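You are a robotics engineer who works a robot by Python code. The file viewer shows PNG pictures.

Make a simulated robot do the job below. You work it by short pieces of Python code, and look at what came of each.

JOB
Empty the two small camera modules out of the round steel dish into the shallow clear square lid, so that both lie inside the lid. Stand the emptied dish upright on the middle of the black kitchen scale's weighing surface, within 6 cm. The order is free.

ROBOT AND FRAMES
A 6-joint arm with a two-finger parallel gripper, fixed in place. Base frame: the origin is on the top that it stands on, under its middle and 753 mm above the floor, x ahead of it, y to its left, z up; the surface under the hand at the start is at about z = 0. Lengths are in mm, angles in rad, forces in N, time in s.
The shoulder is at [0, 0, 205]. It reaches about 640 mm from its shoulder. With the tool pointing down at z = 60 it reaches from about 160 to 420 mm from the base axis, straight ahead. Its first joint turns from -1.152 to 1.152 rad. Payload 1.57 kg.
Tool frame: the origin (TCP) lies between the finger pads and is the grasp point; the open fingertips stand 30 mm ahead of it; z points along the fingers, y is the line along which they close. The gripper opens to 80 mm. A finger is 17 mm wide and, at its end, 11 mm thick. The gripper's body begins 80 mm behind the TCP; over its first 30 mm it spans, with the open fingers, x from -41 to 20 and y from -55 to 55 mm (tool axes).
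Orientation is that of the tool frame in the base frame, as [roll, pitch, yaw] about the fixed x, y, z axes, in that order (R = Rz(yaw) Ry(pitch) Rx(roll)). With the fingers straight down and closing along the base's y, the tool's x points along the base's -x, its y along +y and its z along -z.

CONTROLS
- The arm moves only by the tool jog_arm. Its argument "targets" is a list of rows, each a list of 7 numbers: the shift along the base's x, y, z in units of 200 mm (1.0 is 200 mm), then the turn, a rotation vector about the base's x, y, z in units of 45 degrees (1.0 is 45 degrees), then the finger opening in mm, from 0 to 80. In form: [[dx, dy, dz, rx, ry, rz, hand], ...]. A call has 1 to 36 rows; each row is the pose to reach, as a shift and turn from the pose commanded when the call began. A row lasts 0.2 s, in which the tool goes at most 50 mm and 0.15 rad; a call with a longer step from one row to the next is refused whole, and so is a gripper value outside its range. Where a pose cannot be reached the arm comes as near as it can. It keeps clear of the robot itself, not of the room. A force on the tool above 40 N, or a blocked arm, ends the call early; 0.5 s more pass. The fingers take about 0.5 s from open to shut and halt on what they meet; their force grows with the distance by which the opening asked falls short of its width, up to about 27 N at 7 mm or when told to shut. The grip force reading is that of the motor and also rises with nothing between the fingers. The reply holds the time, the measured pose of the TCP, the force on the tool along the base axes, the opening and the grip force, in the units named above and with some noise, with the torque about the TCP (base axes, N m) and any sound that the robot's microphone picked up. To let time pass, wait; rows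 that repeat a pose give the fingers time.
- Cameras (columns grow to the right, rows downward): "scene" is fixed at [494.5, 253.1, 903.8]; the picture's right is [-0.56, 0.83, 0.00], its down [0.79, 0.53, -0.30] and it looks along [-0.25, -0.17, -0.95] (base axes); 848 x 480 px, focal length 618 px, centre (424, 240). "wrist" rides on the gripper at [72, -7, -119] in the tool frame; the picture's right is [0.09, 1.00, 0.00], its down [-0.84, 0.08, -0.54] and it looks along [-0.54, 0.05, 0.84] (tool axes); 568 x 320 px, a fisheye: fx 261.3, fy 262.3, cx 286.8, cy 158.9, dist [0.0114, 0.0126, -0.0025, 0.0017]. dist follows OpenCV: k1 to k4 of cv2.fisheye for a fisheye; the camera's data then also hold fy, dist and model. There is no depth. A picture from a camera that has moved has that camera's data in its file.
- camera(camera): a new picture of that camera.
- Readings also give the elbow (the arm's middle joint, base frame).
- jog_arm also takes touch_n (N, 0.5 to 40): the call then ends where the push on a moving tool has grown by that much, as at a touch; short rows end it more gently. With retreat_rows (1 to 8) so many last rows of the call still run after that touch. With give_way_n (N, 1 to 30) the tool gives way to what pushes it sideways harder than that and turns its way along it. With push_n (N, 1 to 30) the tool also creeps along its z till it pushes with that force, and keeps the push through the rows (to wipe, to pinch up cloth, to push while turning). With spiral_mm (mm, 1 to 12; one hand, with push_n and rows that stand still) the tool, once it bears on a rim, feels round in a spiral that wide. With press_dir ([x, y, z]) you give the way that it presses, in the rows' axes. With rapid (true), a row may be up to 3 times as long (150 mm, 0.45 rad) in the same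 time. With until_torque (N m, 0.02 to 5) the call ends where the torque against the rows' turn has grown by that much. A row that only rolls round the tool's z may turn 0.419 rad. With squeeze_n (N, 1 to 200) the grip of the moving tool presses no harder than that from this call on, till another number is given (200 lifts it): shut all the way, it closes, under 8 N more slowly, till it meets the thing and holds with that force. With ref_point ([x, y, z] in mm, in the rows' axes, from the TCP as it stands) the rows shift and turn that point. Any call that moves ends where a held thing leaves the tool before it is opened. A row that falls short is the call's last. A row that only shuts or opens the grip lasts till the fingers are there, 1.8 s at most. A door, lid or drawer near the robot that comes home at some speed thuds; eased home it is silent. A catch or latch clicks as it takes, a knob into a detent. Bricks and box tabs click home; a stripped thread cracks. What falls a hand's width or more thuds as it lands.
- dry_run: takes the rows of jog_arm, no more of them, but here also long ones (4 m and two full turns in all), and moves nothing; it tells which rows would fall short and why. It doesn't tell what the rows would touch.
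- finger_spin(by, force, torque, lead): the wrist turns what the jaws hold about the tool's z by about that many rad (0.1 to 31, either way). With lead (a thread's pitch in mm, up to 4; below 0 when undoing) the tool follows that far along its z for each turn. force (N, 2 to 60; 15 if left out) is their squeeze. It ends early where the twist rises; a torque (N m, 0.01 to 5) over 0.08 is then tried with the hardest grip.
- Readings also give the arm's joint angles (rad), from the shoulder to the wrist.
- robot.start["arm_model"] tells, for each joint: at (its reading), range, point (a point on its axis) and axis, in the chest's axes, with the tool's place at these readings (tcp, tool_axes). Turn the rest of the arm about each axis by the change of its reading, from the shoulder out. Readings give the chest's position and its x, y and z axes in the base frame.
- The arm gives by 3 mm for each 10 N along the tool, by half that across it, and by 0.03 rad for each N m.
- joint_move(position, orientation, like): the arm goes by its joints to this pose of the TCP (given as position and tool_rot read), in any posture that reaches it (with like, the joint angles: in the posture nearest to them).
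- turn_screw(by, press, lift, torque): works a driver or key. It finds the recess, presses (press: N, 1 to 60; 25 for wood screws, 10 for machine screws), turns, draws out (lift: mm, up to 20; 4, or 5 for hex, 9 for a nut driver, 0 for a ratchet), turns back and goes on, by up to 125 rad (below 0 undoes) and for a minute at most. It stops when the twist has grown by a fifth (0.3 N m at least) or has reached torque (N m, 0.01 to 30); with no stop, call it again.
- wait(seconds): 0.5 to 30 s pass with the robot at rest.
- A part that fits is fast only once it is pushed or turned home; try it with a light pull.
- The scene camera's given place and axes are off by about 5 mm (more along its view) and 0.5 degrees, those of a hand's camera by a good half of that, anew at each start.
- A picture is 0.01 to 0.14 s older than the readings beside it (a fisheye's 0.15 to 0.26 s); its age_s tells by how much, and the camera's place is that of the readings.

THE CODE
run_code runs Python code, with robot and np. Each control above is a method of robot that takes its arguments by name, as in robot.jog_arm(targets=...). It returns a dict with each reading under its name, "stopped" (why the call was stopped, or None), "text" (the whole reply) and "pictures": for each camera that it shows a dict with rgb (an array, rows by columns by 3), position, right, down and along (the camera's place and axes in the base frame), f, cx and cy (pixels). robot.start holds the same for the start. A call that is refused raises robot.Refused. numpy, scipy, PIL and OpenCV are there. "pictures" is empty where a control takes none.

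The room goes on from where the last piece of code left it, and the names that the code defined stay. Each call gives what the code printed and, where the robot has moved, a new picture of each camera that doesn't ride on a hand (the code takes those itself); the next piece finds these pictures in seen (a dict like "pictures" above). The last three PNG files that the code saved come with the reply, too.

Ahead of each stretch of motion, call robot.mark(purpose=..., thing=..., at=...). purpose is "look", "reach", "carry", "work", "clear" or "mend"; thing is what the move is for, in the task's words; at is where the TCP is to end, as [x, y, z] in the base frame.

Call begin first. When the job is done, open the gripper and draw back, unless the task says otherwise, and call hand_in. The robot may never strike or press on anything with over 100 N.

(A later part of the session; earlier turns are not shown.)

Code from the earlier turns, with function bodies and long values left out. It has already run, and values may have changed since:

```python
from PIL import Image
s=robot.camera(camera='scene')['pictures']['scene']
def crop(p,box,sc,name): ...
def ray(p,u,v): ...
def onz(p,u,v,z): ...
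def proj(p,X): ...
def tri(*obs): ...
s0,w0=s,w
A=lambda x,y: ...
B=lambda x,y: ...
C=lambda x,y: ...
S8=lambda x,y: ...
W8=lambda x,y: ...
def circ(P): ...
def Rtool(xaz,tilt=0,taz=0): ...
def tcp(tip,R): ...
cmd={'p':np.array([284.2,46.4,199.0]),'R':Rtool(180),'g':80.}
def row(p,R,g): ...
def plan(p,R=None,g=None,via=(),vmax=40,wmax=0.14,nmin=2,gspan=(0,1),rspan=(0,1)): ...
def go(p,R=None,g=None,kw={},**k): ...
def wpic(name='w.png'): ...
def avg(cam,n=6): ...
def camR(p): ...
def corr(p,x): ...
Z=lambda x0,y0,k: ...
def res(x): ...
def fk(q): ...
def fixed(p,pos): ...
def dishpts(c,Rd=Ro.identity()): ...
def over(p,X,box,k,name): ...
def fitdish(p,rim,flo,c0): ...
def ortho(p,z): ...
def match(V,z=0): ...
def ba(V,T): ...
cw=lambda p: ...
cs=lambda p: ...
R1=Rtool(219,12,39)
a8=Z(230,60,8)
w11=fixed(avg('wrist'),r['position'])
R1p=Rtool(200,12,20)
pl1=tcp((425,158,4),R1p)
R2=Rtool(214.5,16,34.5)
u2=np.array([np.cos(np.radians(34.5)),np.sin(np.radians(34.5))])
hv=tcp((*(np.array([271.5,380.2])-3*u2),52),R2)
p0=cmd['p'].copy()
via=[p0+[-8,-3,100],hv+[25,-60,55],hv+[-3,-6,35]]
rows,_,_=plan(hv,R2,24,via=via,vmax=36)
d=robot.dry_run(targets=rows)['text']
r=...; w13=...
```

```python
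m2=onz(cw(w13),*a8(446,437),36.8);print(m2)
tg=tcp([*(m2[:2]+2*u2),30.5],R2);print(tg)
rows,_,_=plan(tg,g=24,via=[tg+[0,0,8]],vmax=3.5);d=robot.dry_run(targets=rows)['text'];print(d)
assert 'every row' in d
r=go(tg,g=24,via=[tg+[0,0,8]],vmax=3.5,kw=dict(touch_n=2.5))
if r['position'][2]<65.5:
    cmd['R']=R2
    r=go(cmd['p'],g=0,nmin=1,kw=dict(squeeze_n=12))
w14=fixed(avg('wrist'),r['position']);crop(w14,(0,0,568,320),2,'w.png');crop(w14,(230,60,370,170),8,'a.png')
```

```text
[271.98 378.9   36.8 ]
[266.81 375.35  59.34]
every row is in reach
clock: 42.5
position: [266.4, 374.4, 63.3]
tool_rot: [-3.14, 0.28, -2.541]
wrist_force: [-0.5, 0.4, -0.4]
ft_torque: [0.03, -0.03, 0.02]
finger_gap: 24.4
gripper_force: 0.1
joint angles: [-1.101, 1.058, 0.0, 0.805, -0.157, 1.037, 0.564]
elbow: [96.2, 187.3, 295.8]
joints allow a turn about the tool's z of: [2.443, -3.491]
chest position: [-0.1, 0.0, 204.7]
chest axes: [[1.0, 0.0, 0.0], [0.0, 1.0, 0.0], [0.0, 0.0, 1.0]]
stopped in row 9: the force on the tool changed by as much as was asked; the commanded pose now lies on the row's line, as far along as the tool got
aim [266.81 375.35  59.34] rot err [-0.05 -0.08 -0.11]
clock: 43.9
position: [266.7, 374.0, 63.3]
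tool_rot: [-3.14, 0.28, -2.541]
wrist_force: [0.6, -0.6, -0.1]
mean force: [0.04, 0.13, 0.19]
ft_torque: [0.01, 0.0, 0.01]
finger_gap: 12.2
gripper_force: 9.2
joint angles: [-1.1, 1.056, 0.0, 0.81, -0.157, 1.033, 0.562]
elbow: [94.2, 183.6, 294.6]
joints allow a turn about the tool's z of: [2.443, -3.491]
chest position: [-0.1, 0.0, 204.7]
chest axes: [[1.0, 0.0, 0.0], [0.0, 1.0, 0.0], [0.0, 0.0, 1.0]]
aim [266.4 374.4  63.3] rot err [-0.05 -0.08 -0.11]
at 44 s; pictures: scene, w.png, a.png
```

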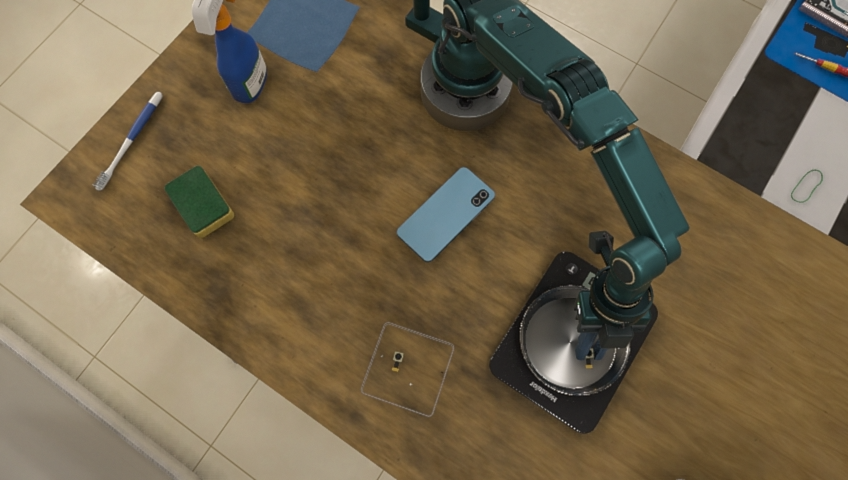

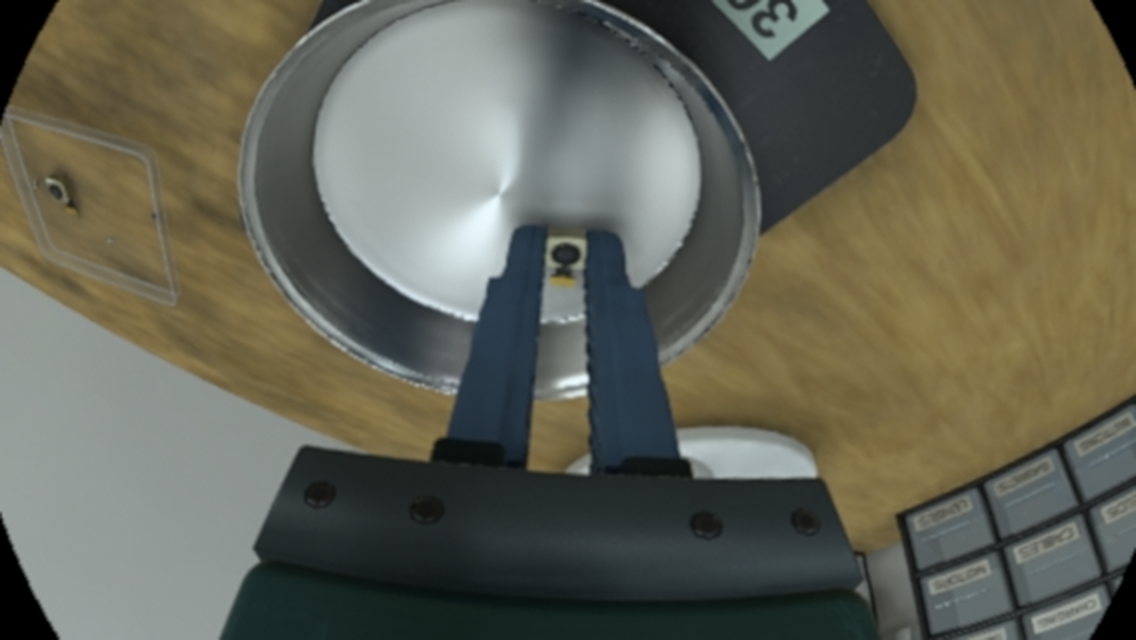

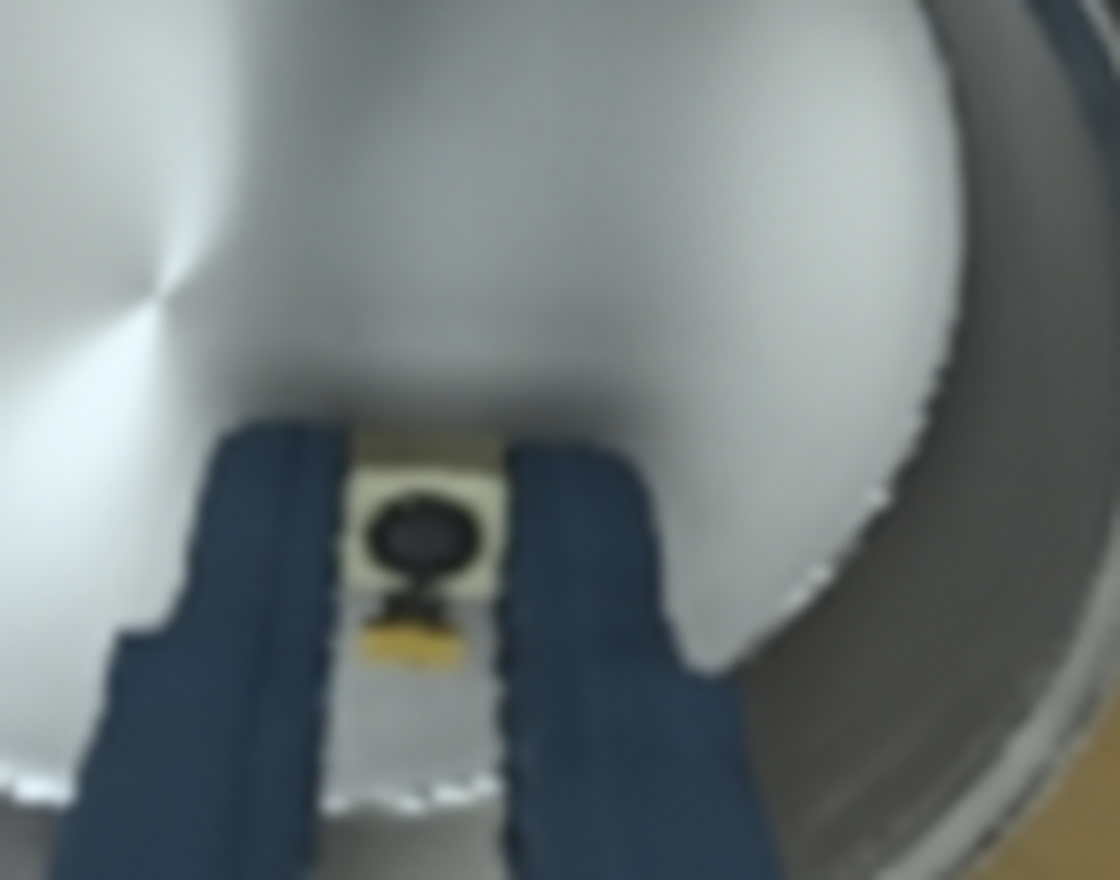

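```python
R2p=Rtool(200,16,20)
pl2=tcp((414.5,193.5,3.8),R2p);hv=pl2+[0,0,10]
robot.mark(purpose='carry',thing='second camera module',at=list(pl2))
p0=cmd['p'].copy();via=[p0+[-2,-12,70],p0+[25,-50,80],hv+[-12,10,60]]
rows,_,_=plan(hv,R2p,0,via=via,vmax=30);print(np.array(rows)[:,:3]*200+p0);d=robot.dry_run(targets=rows)['text'];print(d)
assert 'every row' in d
r=go(hv,R2p,0,via=via,vmax=30)
if not r['stopped'] and 11<r['finger_gap']<13.5 and r['gripper_force']>5:
    r=go(pl2+[0,0,-3.5],g=0,vmax=3,kw=dict(touch_n=2.5))
w15=fixed(avg('wrist'),r['position']);crop(w15,(0,0,568,320),2,'w.png')
```

```text
[[266.37 372.23  73.85]
 [267.24 368.58  85.82]
 [269.75 362.8   97.69]
 [274.66 354.21 108.06]
 [282.57 342.27 115.8 ]
 [293.76 326.78 120.11]
 [308.03 308.05 120.57]
 [324.69 286.98 117.17]
 [342.56 264.95 110.25]
 [360.19 243.67 100.47]
 [376.08 224.85  88.72]
 [389.01 209.85  76.01]
 [398.32 199.37  63.42]
 [404.   193.29  51.98]
 [406.73 190.67  42.64]]
every row is in reach
clock: 47.4
position: [407.0, 189.6, 43.0]
tool_rot: [3.141, 0.276, -2.798]
wrist_force: [0.6, -0.2, 0.9]
ft_torque: [0.03, -0.03, -0.02]
finger_gap: 12.1
gripper_force: 10.6
joint angles: [-0.553, 1.0, 0.0, 1.018, -0.073, 0.857, 0.248]
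elbow: [173.7, 108.2, 308.5]
joints allow a turn about the tool's z of: [2.618, -3.142]
chest position: [-0.1, 0.0, 204.7]
chest axes: [[1.0, 0.0, 0.0], [0.0, 1.0, 0.0], [0.0, 0.0, 1.0]]
aim [406.73 190.67  42.64] rot err [-0.03  0.19 -0.3 ]
clock: 49.2
position: [407.5, 190.0, 33.6]
tool_rot: [3.141, 0.276, -2.796]
wrist_force: [-0.4, -0.3, 0.0]
ft_torque: [-0.01, -0.01, -0.01]
finger_gap: 12.1
gripper_force: 10.8
joint angles: [-0.555, 1.021, 0.0, 1.028, -0.075, 0.826, 0.251]
elbow: [176.3, 111.3, 305.2]
joints allow a turn about the tool's z of: [2.618, -3.142]
chest position: [-0.1, 0.0, 204.7]
chest axes: [[1.0, 0.0, 0.0], [0.0, 1.0, 0.0], [0.0, 0.0, 1.0]]
stopped in row 6: the force on the tool changed by as much as was asked; the commanded pose now lies on the row's line, as far along as the tool got
aim [406.73 190.67  29.14] rot err [-0.03  0.19 -0.19]
at 49 s; pictures: scene, w.png
```

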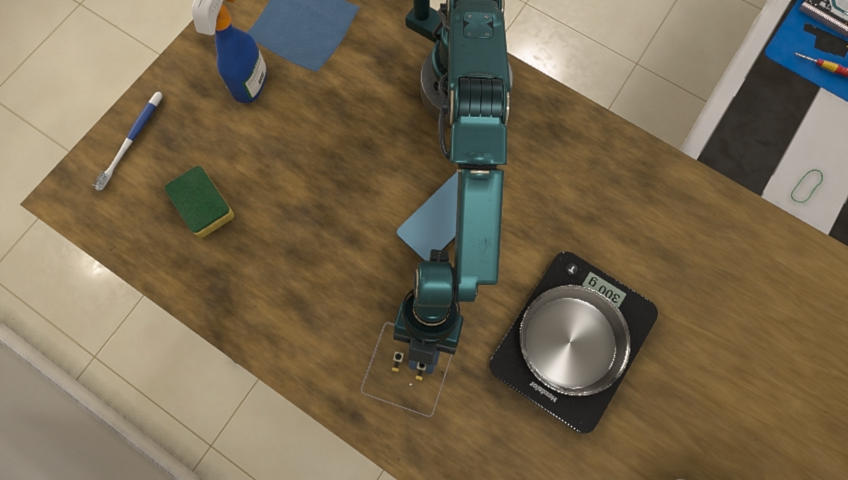

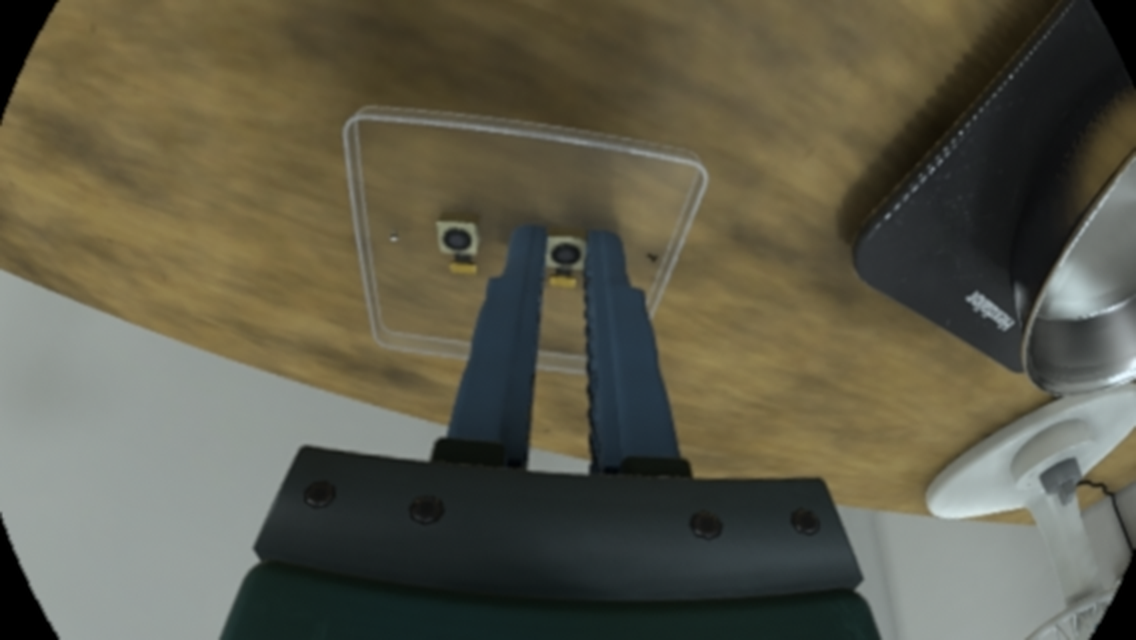

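```python
cmd['R']=R2p;end=np.array([335,150,170.])
robot.mark(purpose='clear',thing='second camera module',at=list(end))
r=go(cmd['p'],g=22,nmin=1)
assert r['finger_gap']>19
r=go(end,Rtool(200,4,20),80,via=[cmd['p']+[-15,-5,80]],gspan=(0.35,1))
sf=avg('scene');crop(sf,(345,235,675,445),3,'a.png');wf=fixed(avg('wrist'),r['position']);crop(wf,(0,0,568,320),2,'w.png')
print('scale middle',np.mean([onz(cs(s),*B(*q),17) for q in [(405,70),(810,305),(515,835),(100,560)]],0),'dish',onz(cw(w14),*a8(160,298),29))
d=np.abs(sf['rgb']-s0['rgb']).max(2);Image.fromarray(np.clip(d*4,0,255).astype('uint8')).save('b.png')
```

```text
clock: 49.7
position: [407.4, 190.0, 33.7]
tool_rot: [3.141, 0.276, -2.798]
wrist_force: [-1.0, 0.1, -0.7]
mean force: [0.1, 0.02, 0.97]
ft_torque: [-0.01, 0.02, 0.0]
finger_gap: 22.2
gripper_force: 0.0
joint angles: [-0.555, 1.019, 0.0, 1.028, -0.075, 0.826, 0.251]
elbow: [176.3, 111.3, 305.2]
joints allow a turn about the tool's z of: [2.618, -3.142]
chest position: [-0.1, 0.0, 204.7]
chest axes: [[1.0, 0.0, 0.0], [0.0, 1.0, 0.0], [0.0, 0.0, 1.0]]
aim [407.5 190.   33.6] rot err [-0.03  0.19 -0.3 ]
clock: 51.2
position: [335.7, 152.0, 169.4]
tool_rot: [3.136, 0.074, -2.794]
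wrist_force: [-0.3, -0.9, 0.1]
ft_torque: [-0.02, 0.0, 0.01]
finger_gap: 79.7
gripper_force: 0.0
joint angles: [-0.538, 0.651, 0.0, 0.984, -0.01, 1.433, 0.192]
elbow: [135.2, 80.3, 369.7]
joints allow a turn about the tool's z of: [2.793, -3.142]
chest position: [-0.1, 0.0, 204.7]
chest axes: [[1.0, 0.0, 0.0], [0.0, 1.0, 0.0], [0.0, 0.0, 1.0]]
aim [335. 150. 170.] rot err [ 0.38 -0.12 -0.06]
scale middle [260.78 353.97  17.  ] dish [272.1  349.55  29.  ]
at 51 s; pictures: scene, a.png, w.png, b.png
```

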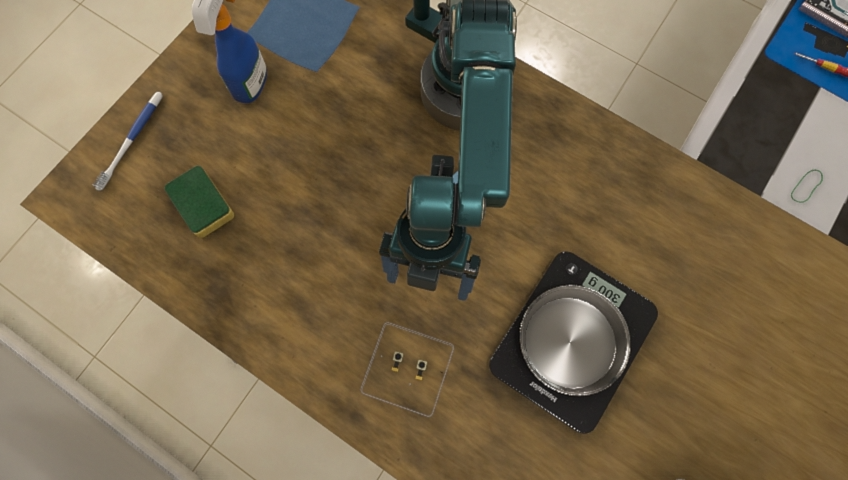

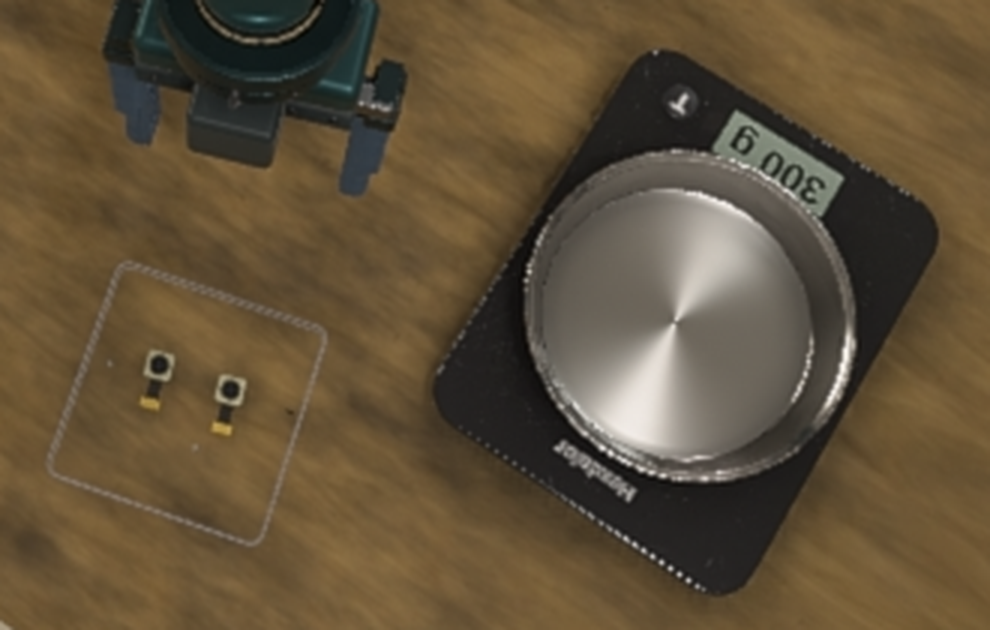

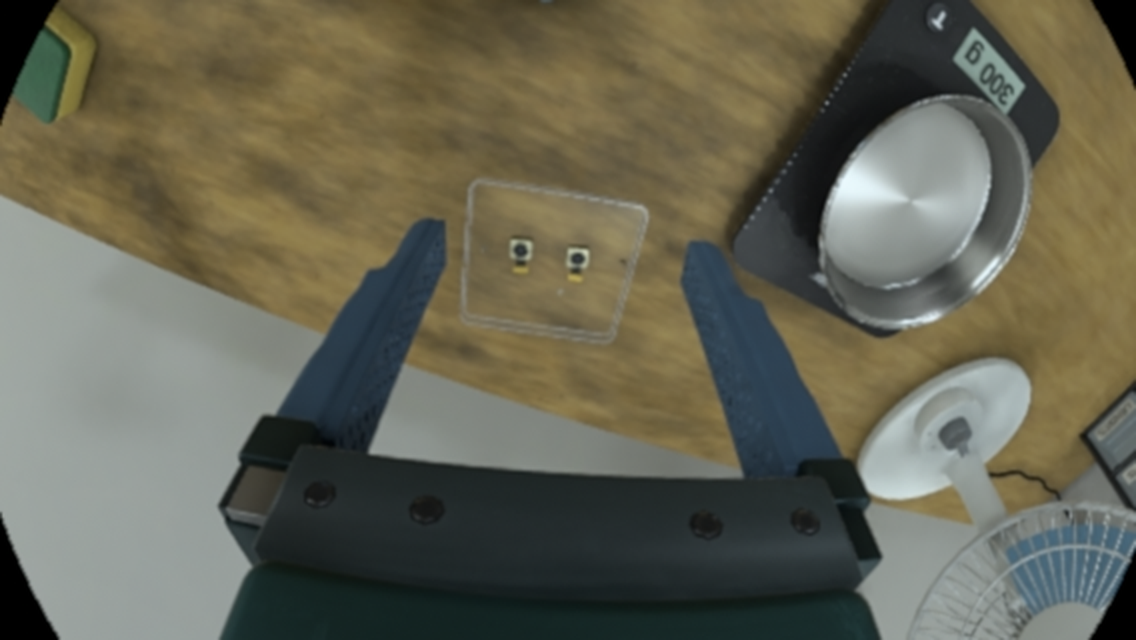

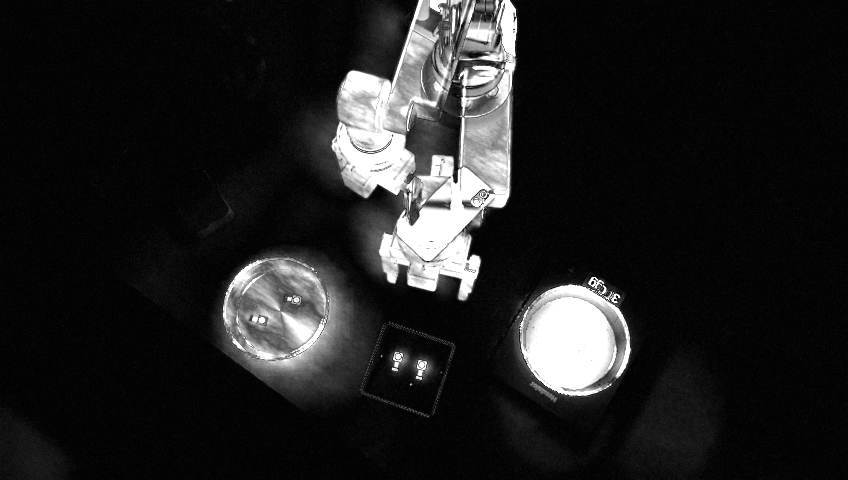

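Request:
hand_in()

```text
Handed in.
```

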